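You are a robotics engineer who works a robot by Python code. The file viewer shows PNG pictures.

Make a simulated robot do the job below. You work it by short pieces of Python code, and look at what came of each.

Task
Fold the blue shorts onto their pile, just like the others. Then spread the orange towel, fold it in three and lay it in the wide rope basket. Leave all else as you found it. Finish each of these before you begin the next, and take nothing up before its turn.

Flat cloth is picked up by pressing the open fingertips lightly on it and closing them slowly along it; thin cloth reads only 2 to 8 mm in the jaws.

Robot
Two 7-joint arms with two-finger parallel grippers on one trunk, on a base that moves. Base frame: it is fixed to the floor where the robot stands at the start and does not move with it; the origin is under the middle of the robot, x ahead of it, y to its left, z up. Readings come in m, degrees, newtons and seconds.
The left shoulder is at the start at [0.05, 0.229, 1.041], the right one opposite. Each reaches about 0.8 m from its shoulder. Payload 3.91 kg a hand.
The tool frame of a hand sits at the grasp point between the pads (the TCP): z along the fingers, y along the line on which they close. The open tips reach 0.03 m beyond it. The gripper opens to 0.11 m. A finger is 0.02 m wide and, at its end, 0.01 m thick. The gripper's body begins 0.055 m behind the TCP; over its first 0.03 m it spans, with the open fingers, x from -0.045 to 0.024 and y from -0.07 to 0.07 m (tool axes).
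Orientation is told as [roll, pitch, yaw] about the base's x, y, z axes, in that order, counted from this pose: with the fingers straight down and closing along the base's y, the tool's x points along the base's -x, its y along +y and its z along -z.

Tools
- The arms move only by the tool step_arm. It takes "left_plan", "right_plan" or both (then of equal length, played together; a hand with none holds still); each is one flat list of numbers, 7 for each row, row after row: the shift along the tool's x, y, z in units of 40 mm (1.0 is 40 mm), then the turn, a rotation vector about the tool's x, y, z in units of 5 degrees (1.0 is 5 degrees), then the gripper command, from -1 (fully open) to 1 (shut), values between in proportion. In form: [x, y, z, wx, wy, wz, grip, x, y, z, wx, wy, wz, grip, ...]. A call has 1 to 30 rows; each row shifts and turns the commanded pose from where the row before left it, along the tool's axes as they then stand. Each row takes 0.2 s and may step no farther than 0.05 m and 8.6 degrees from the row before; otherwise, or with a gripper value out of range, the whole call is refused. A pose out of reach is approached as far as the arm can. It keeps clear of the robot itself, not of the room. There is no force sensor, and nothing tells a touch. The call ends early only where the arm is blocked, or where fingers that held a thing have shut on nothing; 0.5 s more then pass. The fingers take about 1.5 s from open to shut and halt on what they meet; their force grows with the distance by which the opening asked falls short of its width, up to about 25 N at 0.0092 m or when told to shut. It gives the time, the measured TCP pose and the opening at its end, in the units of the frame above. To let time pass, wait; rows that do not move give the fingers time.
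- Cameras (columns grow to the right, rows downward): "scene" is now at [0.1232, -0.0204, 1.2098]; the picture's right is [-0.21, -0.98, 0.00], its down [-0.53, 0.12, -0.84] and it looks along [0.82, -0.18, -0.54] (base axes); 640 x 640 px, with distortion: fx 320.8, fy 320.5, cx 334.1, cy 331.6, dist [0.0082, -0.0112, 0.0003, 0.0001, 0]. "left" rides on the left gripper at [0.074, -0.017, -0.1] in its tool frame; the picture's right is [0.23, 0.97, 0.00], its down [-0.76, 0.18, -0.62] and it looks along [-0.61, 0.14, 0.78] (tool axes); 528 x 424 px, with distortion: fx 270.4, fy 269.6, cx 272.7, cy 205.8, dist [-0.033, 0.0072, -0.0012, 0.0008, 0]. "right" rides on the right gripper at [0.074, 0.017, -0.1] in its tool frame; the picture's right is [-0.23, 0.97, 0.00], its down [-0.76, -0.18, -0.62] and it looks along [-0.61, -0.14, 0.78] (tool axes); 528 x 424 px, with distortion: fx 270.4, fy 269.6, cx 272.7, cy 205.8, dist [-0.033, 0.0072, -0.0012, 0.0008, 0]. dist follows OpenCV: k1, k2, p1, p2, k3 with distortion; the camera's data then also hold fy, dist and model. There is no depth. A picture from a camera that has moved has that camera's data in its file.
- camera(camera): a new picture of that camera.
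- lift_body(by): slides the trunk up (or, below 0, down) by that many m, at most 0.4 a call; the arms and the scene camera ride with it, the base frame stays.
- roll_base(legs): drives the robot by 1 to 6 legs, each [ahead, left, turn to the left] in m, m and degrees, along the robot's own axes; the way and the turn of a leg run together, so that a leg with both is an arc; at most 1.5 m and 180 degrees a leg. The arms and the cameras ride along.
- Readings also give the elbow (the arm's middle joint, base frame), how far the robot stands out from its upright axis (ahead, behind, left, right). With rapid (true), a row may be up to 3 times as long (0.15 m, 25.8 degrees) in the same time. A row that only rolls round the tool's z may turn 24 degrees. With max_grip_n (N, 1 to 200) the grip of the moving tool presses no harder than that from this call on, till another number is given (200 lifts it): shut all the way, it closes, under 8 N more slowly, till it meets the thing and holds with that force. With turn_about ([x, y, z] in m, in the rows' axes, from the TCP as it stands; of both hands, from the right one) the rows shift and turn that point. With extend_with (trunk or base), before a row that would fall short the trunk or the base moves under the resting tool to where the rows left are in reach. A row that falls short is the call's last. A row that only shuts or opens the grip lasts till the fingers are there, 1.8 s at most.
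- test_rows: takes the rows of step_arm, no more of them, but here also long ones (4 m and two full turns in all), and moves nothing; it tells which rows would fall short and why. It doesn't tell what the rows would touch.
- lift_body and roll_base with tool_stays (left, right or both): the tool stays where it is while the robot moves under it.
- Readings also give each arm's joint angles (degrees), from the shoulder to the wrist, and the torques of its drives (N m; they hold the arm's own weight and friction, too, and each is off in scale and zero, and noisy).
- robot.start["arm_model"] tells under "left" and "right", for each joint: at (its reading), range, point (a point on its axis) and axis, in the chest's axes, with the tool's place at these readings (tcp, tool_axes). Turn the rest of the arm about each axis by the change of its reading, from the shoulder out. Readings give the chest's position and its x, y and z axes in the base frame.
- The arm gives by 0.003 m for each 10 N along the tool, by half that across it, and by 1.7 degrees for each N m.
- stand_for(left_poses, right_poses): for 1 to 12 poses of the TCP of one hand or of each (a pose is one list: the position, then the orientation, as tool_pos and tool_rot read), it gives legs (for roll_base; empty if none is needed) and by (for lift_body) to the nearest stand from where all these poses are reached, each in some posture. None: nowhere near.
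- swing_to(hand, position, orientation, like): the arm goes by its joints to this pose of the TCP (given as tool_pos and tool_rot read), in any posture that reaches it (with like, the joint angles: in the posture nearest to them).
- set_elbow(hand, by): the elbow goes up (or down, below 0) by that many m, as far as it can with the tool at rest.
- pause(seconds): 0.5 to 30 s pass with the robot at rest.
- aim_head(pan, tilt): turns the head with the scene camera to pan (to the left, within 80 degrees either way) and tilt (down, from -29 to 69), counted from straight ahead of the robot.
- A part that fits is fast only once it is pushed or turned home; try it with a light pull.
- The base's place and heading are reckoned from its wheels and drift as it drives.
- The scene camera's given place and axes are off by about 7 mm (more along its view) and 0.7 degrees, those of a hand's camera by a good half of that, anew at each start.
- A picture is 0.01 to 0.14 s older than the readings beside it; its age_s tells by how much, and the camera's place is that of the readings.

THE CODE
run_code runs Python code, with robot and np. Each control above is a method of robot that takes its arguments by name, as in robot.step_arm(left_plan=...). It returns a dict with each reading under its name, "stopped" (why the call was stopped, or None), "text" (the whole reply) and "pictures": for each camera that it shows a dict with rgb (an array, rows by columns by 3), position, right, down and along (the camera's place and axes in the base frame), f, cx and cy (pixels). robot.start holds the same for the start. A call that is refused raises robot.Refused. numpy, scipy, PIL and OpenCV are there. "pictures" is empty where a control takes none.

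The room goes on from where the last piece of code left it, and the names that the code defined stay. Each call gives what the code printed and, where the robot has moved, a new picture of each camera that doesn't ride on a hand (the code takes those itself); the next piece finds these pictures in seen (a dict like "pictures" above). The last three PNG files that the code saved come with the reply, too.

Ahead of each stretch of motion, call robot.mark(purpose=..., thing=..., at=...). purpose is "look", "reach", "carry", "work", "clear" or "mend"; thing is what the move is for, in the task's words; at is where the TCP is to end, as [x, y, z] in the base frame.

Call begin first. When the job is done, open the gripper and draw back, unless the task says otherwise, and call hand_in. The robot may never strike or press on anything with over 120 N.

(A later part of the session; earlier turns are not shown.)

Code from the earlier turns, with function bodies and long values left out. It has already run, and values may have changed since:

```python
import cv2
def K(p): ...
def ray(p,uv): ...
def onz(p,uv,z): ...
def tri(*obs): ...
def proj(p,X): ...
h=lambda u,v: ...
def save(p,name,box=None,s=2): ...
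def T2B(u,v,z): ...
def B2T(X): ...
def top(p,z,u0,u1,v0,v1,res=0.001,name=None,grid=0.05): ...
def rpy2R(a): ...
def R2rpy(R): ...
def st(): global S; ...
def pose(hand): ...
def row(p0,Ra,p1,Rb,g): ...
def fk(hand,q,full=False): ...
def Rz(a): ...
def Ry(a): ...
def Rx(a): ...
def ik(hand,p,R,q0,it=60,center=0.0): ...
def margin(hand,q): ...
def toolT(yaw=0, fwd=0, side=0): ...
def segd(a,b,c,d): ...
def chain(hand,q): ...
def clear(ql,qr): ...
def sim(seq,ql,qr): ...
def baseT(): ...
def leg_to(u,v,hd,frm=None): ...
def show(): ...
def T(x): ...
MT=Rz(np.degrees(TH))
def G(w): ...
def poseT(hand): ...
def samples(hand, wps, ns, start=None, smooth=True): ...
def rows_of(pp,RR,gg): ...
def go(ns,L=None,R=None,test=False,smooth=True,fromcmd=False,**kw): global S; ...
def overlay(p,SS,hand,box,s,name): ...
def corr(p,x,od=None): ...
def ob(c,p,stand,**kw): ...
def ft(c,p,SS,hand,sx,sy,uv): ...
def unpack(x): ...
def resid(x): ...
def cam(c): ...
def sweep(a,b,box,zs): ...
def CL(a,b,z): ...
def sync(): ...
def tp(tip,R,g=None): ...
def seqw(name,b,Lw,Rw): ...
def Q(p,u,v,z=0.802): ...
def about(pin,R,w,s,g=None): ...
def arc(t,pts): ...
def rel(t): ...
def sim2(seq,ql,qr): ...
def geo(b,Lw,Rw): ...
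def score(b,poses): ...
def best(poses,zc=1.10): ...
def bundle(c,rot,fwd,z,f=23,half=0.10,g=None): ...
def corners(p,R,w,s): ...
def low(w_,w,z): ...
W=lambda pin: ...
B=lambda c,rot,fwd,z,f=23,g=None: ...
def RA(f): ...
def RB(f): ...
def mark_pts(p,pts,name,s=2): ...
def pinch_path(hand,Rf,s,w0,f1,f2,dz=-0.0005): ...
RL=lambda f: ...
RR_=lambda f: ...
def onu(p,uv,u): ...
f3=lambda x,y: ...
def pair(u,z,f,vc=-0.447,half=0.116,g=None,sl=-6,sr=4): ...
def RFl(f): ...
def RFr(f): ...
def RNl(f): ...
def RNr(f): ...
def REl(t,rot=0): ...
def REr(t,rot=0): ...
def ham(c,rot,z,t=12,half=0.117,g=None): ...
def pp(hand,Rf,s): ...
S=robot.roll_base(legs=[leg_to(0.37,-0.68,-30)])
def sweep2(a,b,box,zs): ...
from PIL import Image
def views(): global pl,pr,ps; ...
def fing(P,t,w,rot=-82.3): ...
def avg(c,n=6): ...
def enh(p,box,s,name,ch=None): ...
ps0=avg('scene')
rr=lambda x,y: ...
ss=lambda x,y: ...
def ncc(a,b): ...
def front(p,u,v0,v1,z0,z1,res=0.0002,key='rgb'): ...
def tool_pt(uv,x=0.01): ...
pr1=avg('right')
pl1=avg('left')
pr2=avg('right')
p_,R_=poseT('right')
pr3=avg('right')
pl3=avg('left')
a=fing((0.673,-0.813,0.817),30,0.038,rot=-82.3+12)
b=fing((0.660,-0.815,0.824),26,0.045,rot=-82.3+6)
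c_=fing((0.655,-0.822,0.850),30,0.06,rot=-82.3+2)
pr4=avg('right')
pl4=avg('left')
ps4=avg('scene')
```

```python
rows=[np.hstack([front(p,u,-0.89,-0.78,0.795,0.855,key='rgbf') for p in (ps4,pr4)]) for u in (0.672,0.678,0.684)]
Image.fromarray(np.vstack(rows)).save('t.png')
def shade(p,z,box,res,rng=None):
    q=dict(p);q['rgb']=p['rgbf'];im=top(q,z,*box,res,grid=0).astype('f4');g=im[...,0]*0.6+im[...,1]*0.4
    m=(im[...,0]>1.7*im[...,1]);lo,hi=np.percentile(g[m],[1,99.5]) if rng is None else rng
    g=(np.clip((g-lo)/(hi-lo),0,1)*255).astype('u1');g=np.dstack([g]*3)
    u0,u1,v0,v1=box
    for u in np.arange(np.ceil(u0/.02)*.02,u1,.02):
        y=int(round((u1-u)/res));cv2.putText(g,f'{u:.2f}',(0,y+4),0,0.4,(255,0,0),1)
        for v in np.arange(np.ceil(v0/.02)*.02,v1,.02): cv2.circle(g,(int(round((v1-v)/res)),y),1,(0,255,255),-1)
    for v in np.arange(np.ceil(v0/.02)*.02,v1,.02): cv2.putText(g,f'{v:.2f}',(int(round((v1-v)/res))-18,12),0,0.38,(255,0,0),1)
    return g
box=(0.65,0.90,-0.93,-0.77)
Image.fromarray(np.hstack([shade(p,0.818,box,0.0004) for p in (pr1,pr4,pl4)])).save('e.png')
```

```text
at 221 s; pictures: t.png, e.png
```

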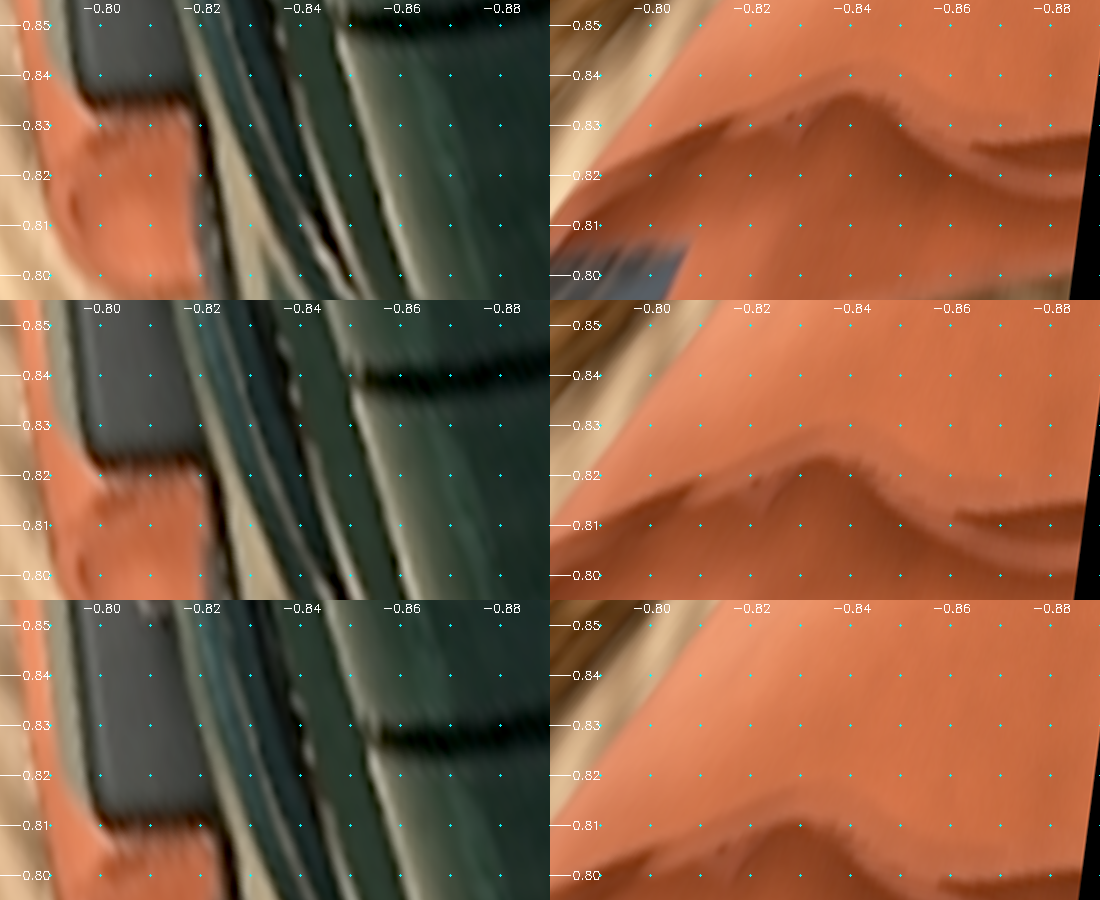

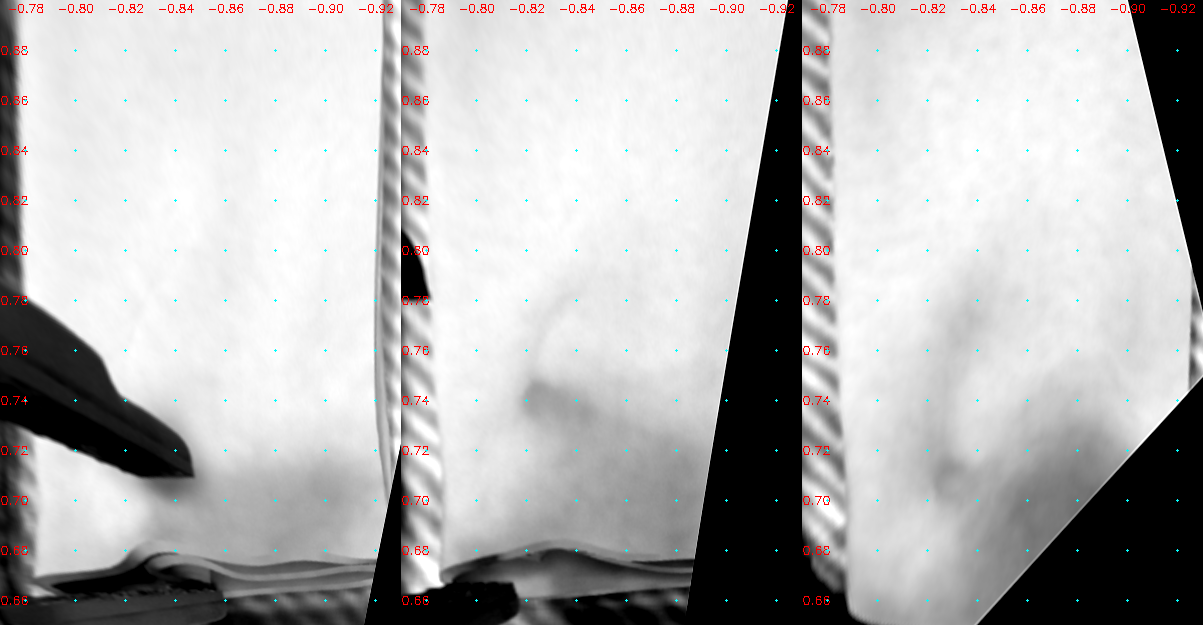

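```python
def prof(p,u,z=0.818,vs=np.arange(-0.785,-0.90,-0.005)):
    out=[]
    for v in vs:
        X=np.array([[u+du,v,z] for du in np.linspace(-0.006,0.006,7)])@MT.T
        uv=np.array(proj(p,X)).astype('f4')
        out.append(cv2.remap(p['rgbf'][...,0],uv[:,0][None],uv[:,1][None],cv2.INTER_LINEAR).mean())
    return np.round(out).astype(int)
print(np.round(np.arange(-0.785,-0.90,-0.005)*-1000).astype(int))
for nm,p in (('pl4',pl4),('pl1',pl1),('ps0',ps0)):
    print(nm)
    for u in (0.69,0.72,0.75,0.78,0.81,0.85,0.90): print(u,prof(p,u))
box=(0.65,1.0,-0.95,-0.76)
Image.fromarray(np.hstack([shade(p,0.818,box,0.0005,r) for p,r in ((ps0,(170,215)),(pl1,(130,165)),(pl4,(130,165)))])).save('e.png')
```

```text
[785 790 795 800 805 810 815 820 825 830 835 840 845 850 855 860 865 870
 875 880 885 890 895]
pl4
0.69 [157 183 188 187 186 188 188 187 184 180 173 169 163 159 154 150 151 150
  88  30   0   0   0]
0.72 [147 191 193 190 187 184 180 175 171 174 183 186 182 179 177 172 167 165
 162 160 159 164 169]
0.75 [180 199 197 195 193 192 190 186 183 184 188 193 194 194 194 193 191 189
 188 187 188 188 187]
0.78 [192 200 200 199 200 200 199 196 192 190 186 186 188 191 191 194 193 195
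 196 196 196 193 191]
0.81 [198 199 199 198 198 199 199 200 199 201 200 199 197 197 197 197 197 197
 197 198 198 197 195]
0.85 [195 196 194 194 195 198 198 198 201 200 201 201 201 200 202 200 200 201
 200 201 200 199 197]
0.9 [191 189 188 188 189 191 192 193 192 194 196 196 196 198 198 199 199 199
 199 198 199 198 197]
pl1
0.69 [151 182 184 184 185 188 187 185 182 177 165 137 119 127 134 143 149 152
  95  35   0   0   0]
0.72 [161 189 188 185 184 181 179 182 186 189 195 197 195 192 194 192 189 183
 179 178 177 177 177]
0.75 [183 194 191 188 188 189 189 190 187 188 192 196 196 198 198 199 199 201
 200 199 198 198 197]
0.78 [189 198 196 195 197 197 198 197 195 194 189 191 192 195 195 196 196 199
 200 201 201 200 197]
0.81 [198 198 196 196 195 197 197 197 197 199 197 197 195 195 196 196 194 197
 198 201 201 201 199]
0.85 [197 197 194 192 192 194 195 195 198 197 199 198 197 195 196 195 196 196
 198 200 201 201 199]
0.9 [197 193 191 191 192 193 194 194 192 193 194 194 193 195 194 195 195 197
 196 196 196 197 196]
ps0
0.69 [135 183 194 192 190 190 188 189 189 185 181 171 107  95  90  89  93  23
  45  45  35  53  26]
0.72 [144 194 192 191 188 186 188 189 192 198 199 193  89  79  49  47  43  31
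  28  18  29  54  27]
0.75 [155 197 195 192 190 189 189 191 190 189 193 197 202 203 145 122 117 116
  44  53  60  27  16]
0.78 [167 202 197 196 196 195 195 194 193 193 193 196 200 205 207 209 209 212
 146  39  86  68  58]
0.81 [181 202 199 198 199 199 200 202 202 203 202 201 201 203 207 208 208 209
 211 212 180 141  58]
0.85 [190 202 200 198 196 198 201 201 204 203 205 205 204 203 205 205 206 207
 208 209 210 211 210]
0.9 [193 198 192 191 193 194 196 196 196 197 198 198 199 200 200 202 201 203
 203 203 204 204 205]
at 221 s; pictures: e.png
```

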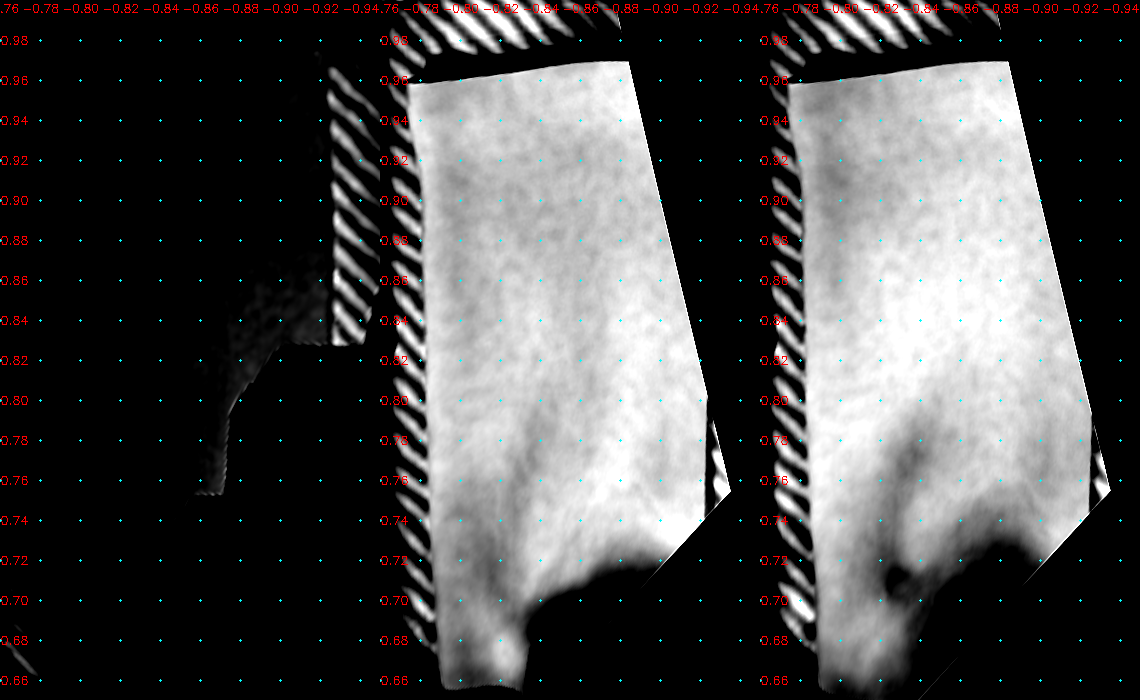

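```python
Lw=(np.array([0.82,-0.62,1.01]),Rz(-25)@REl(0,-82.3),-1.0)
Rm=(np.array([0.665,-0.845,0.94]),REr(20,-82.3),G(0.085))
Rw=(np.array([0.62,-1.03,1.01]),Rz(-25)@REr(0,-82.3),-1.0)
Lm=(np.array([0.94,-0.78,0.99]),Rz(-5)@REl(5,-82.3),G(0.09))
sim([('end',(0.367,-0.683,-29.1,1.093),Lw[:2],Rw[:2])],np.array([105.0,18.7,-110.5,50.7,-62.3,91.5,-31.9]),np.array([110.2,12.5,-113.6,131.9,59.5,-63.8,8.9]))
robot.mark(purpose='clear',thing='orange towel',at=list(T2B(*Rw[0])))
ok=go([3,8],L=[Lm,Lw],R=[Rm,Rw],fromcmd=True)
show()
ps5=avg('scene');pr5=avg('right');pl5=avg('left')
save(ps5,'s.png',(160,240,460,540),3.8);save(pr5,'r.png')
top(ps5,0.817,0.58,1.05,-1.03,-0.70,0.0005,'t.png')
```

```text
end L e=0.000 q=[ 121   66 -104  121  -72   96  -32] m=19 R e=0.000 q=[ 119   48 -103  115  111  -90  -29] m=25 clear=0.456
stopped: None | t 223.7 | base [  0.3674  -0.6834 -29.1   ] chest z 1.0936 head [-2.0, 42.0]
left [ 0.8202 -0.6209  1.0096] rpyT [-0.1  0.2 64.9] w 0.1078 q [125.2, 65.2, -109.4, 120.9, -71.2, 93.6, -32.2] tq [8.42, -4.25, 4.09, -1.13, 0.15, 0.2, -0.09]
right [ 0.6201 -1.0298  1.0106] rpyT [ 0.  -0.1 65.1] w 0.1094 q [122.9, 47.6, -108.4, 115.8, 112.4, -86.8, -30.1] tq [11.06, -1.93, 5.59, -2.34, -0.09, -0.1, 0.0]
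at 224 s; pictures: scene, s.png, r.png, t.png
```

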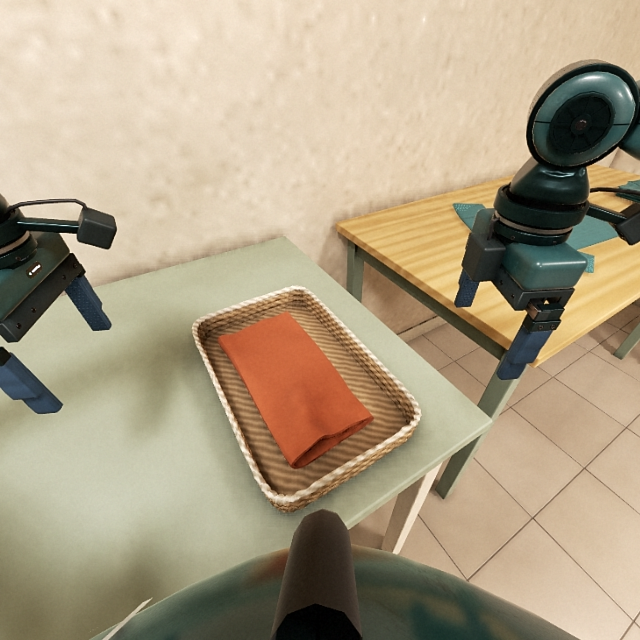

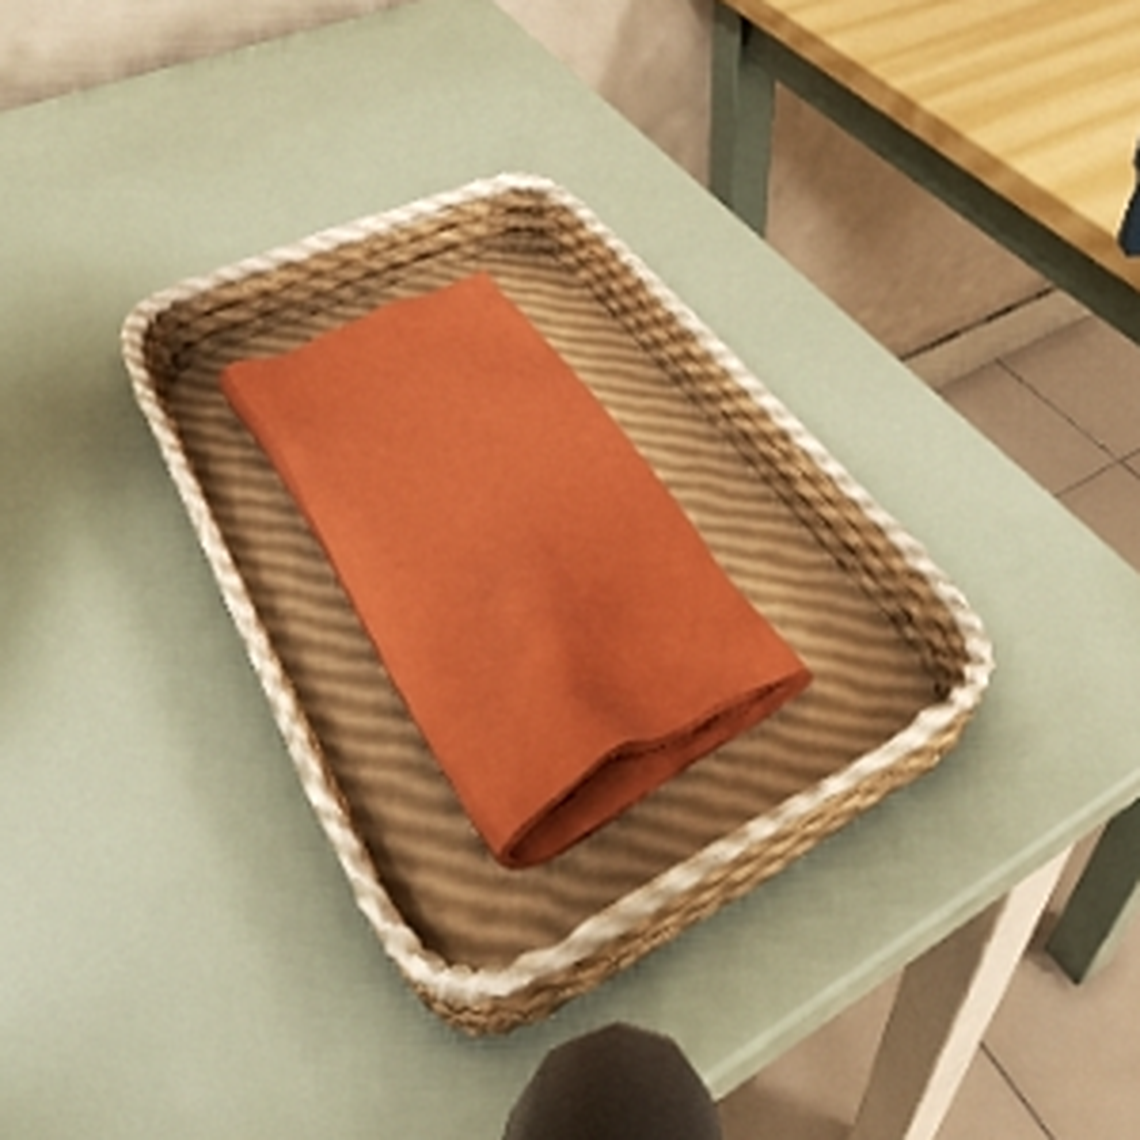

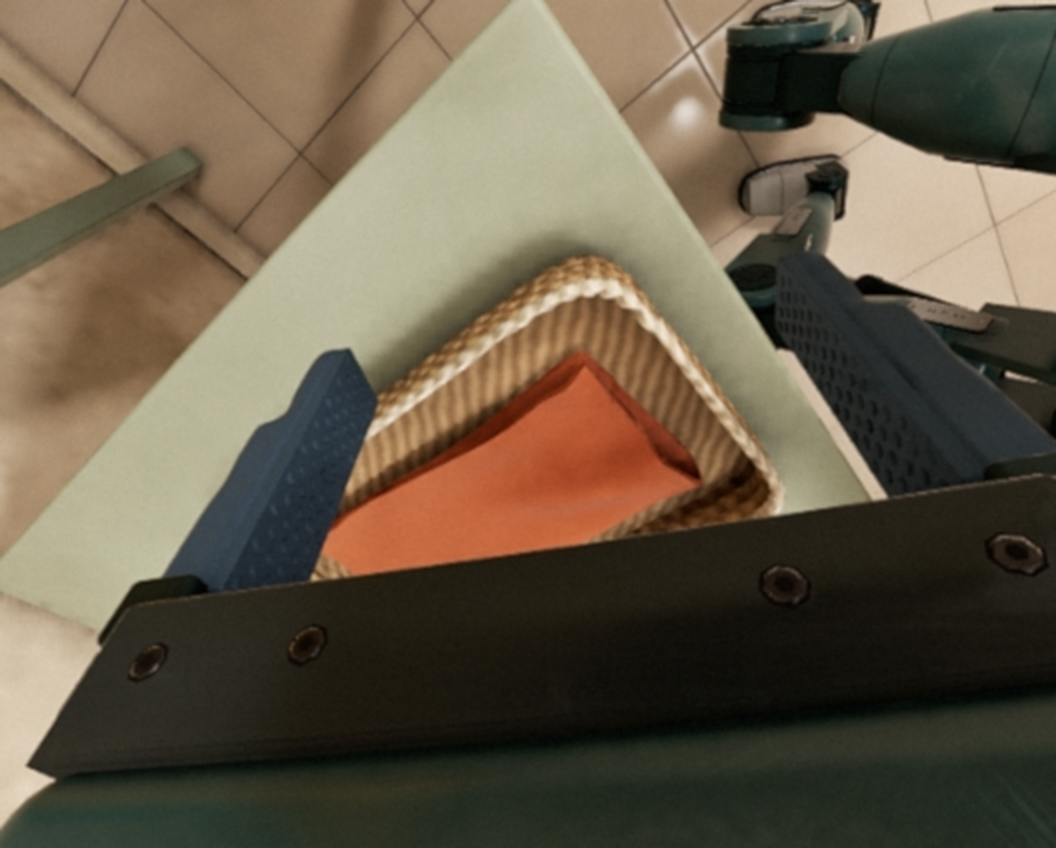

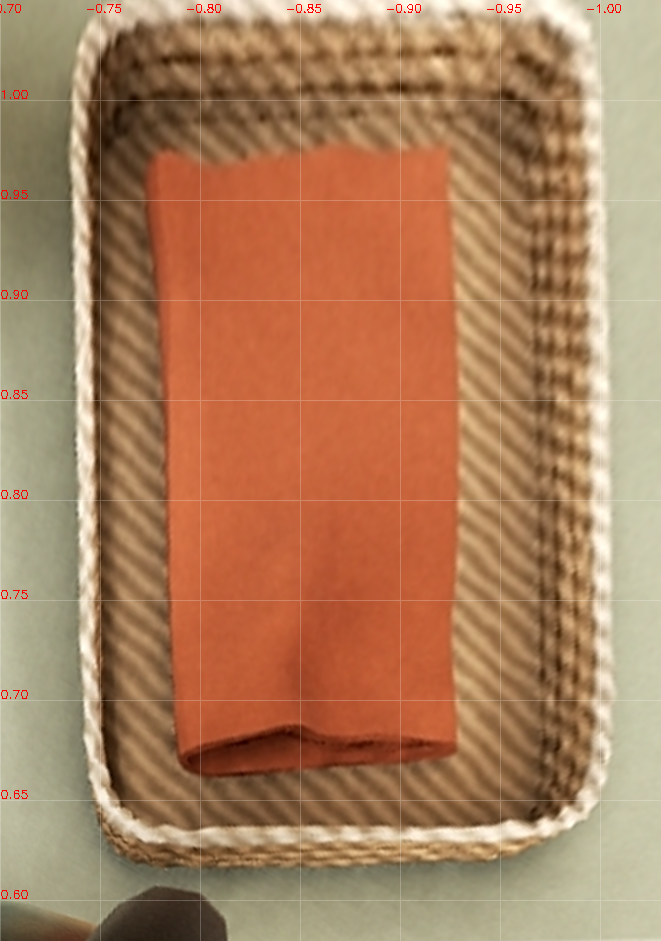

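```python
enh(ps5,(280,390,380,475),11,'e.png');save(pl5,'l.png')
enh(pr5,(220,165,370,280),7,'r.png')
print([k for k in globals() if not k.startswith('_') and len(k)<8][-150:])
```

```text
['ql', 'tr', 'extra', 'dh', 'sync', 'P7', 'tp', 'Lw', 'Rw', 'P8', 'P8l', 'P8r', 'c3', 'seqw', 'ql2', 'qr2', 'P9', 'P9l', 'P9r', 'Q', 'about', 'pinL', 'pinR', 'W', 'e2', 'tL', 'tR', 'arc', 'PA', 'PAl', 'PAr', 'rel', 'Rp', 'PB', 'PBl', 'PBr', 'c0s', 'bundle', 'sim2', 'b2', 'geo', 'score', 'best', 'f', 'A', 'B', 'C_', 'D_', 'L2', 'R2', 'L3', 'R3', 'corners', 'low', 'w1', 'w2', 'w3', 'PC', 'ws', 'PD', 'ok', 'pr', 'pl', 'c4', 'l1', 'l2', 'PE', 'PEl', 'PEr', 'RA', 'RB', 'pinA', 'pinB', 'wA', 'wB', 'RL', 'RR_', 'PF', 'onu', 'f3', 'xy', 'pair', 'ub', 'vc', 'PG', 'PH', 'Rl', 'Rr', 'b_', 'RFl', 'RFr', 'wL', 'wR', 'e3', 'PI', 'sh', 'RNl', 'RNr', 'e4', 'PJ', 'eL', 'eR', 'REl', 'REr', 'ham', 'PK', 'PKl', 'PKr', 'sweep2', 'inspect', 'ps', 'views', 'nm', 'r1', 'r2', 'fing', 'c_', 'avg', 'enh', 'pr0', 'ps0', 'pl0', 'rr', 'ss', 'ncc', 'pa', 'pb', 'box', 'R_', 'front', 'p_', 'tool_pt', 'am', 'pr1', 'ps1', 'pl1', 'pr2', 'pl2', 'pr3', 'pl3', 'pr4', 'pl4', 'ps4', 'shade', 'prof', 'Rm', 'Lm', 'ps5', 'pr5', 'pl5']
at 224 s; pictures: e.png, l.png, r.png
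```

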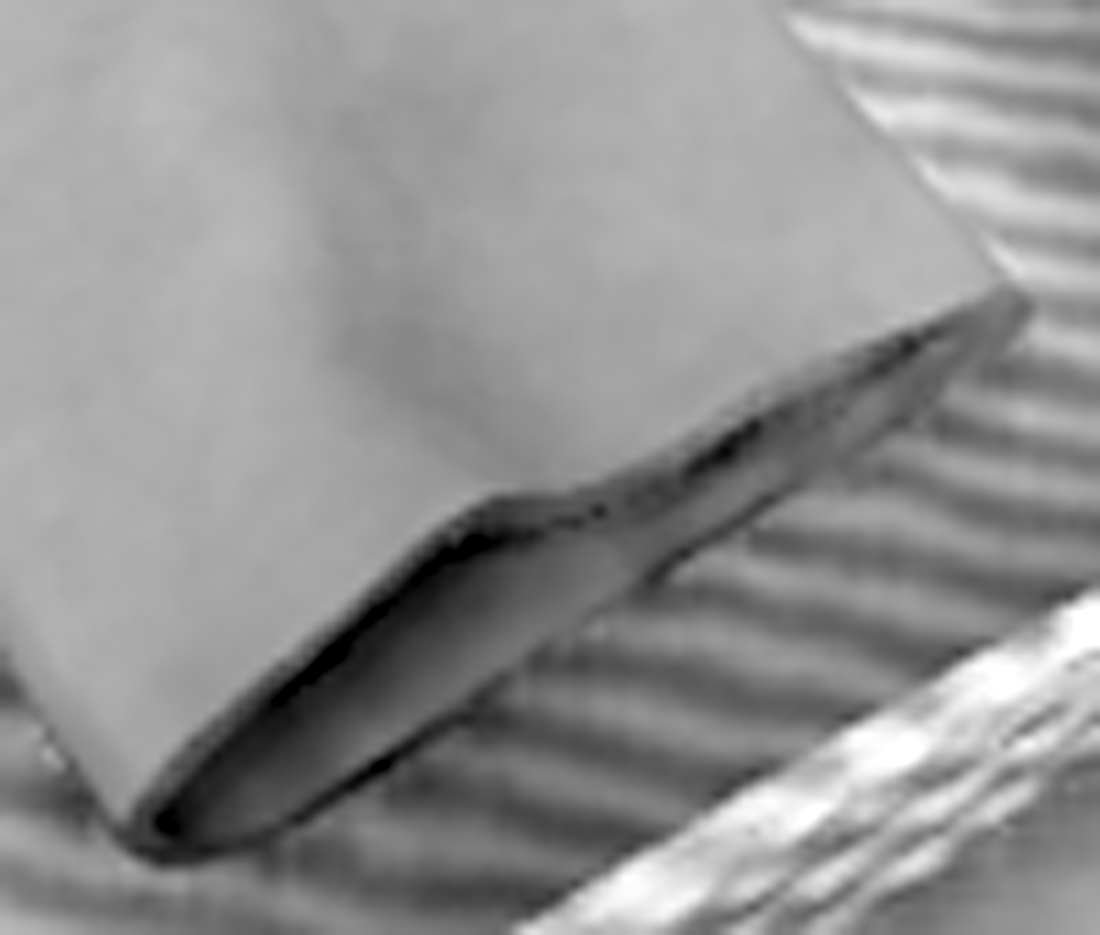

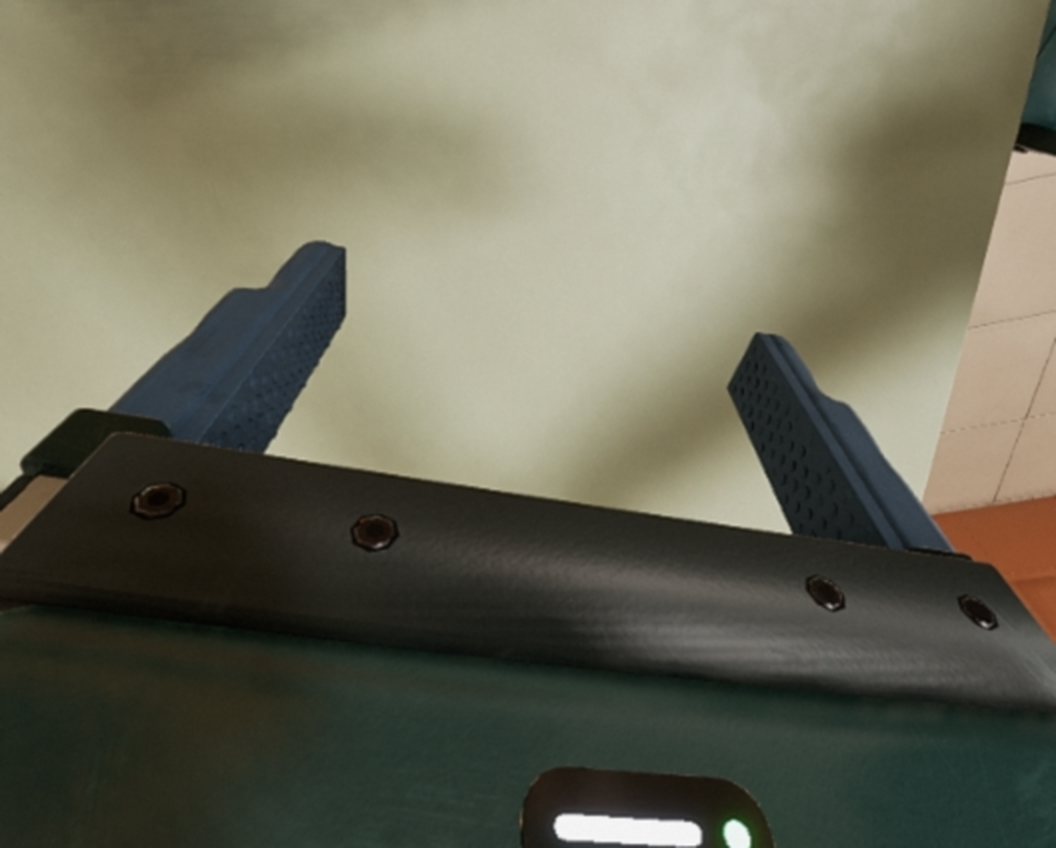

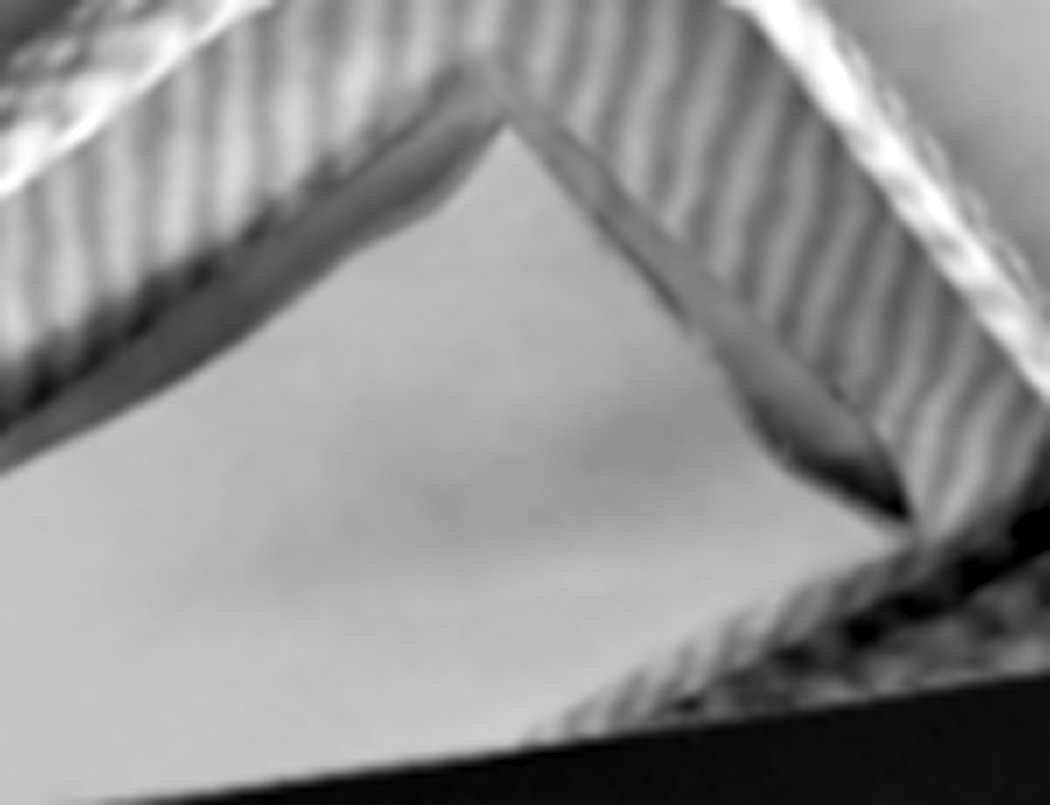

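```python
robot.mark(purpose='look',thing='blue shorts',at=list(T2B(0.82,-0.62,1.01)))
S=robot.aim_head(pan=78,tilt=28)
p6=cam('scene');save(p6,'s.png',None,2)
```

```text
at 226 s; pictures: scene, s.png
```

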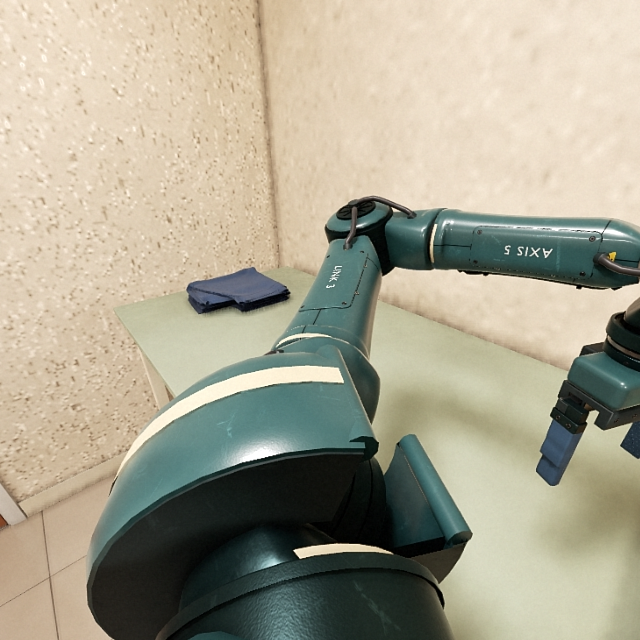

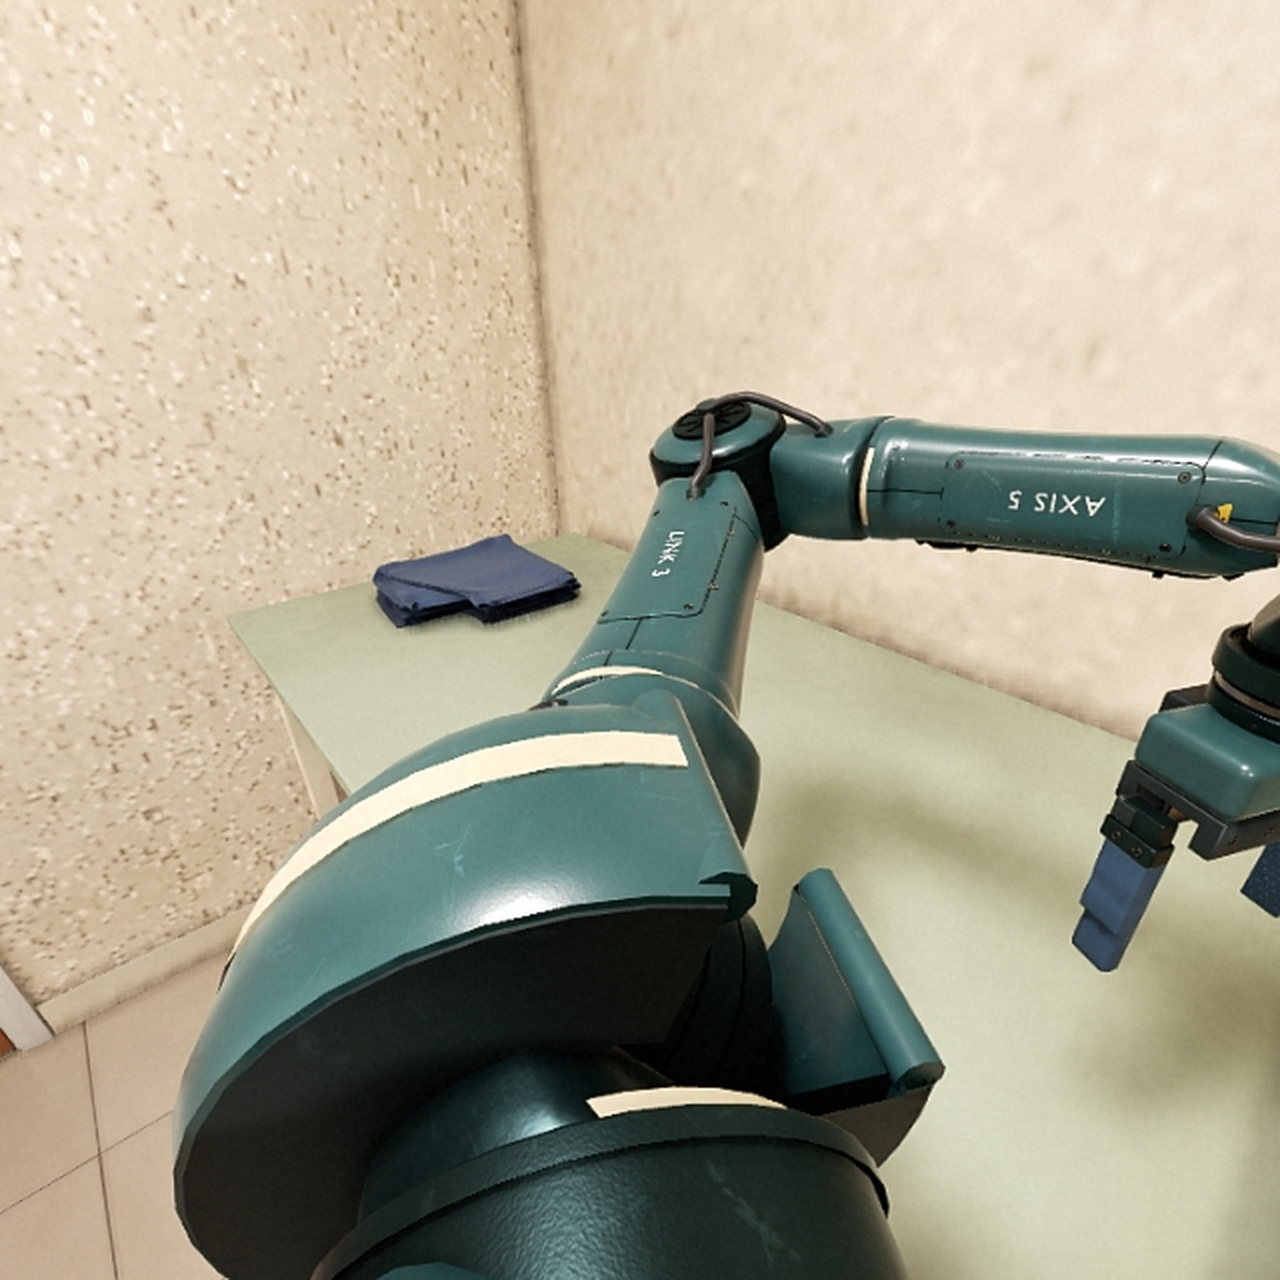

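Request:
hand_in()

```text
Handed in.
```

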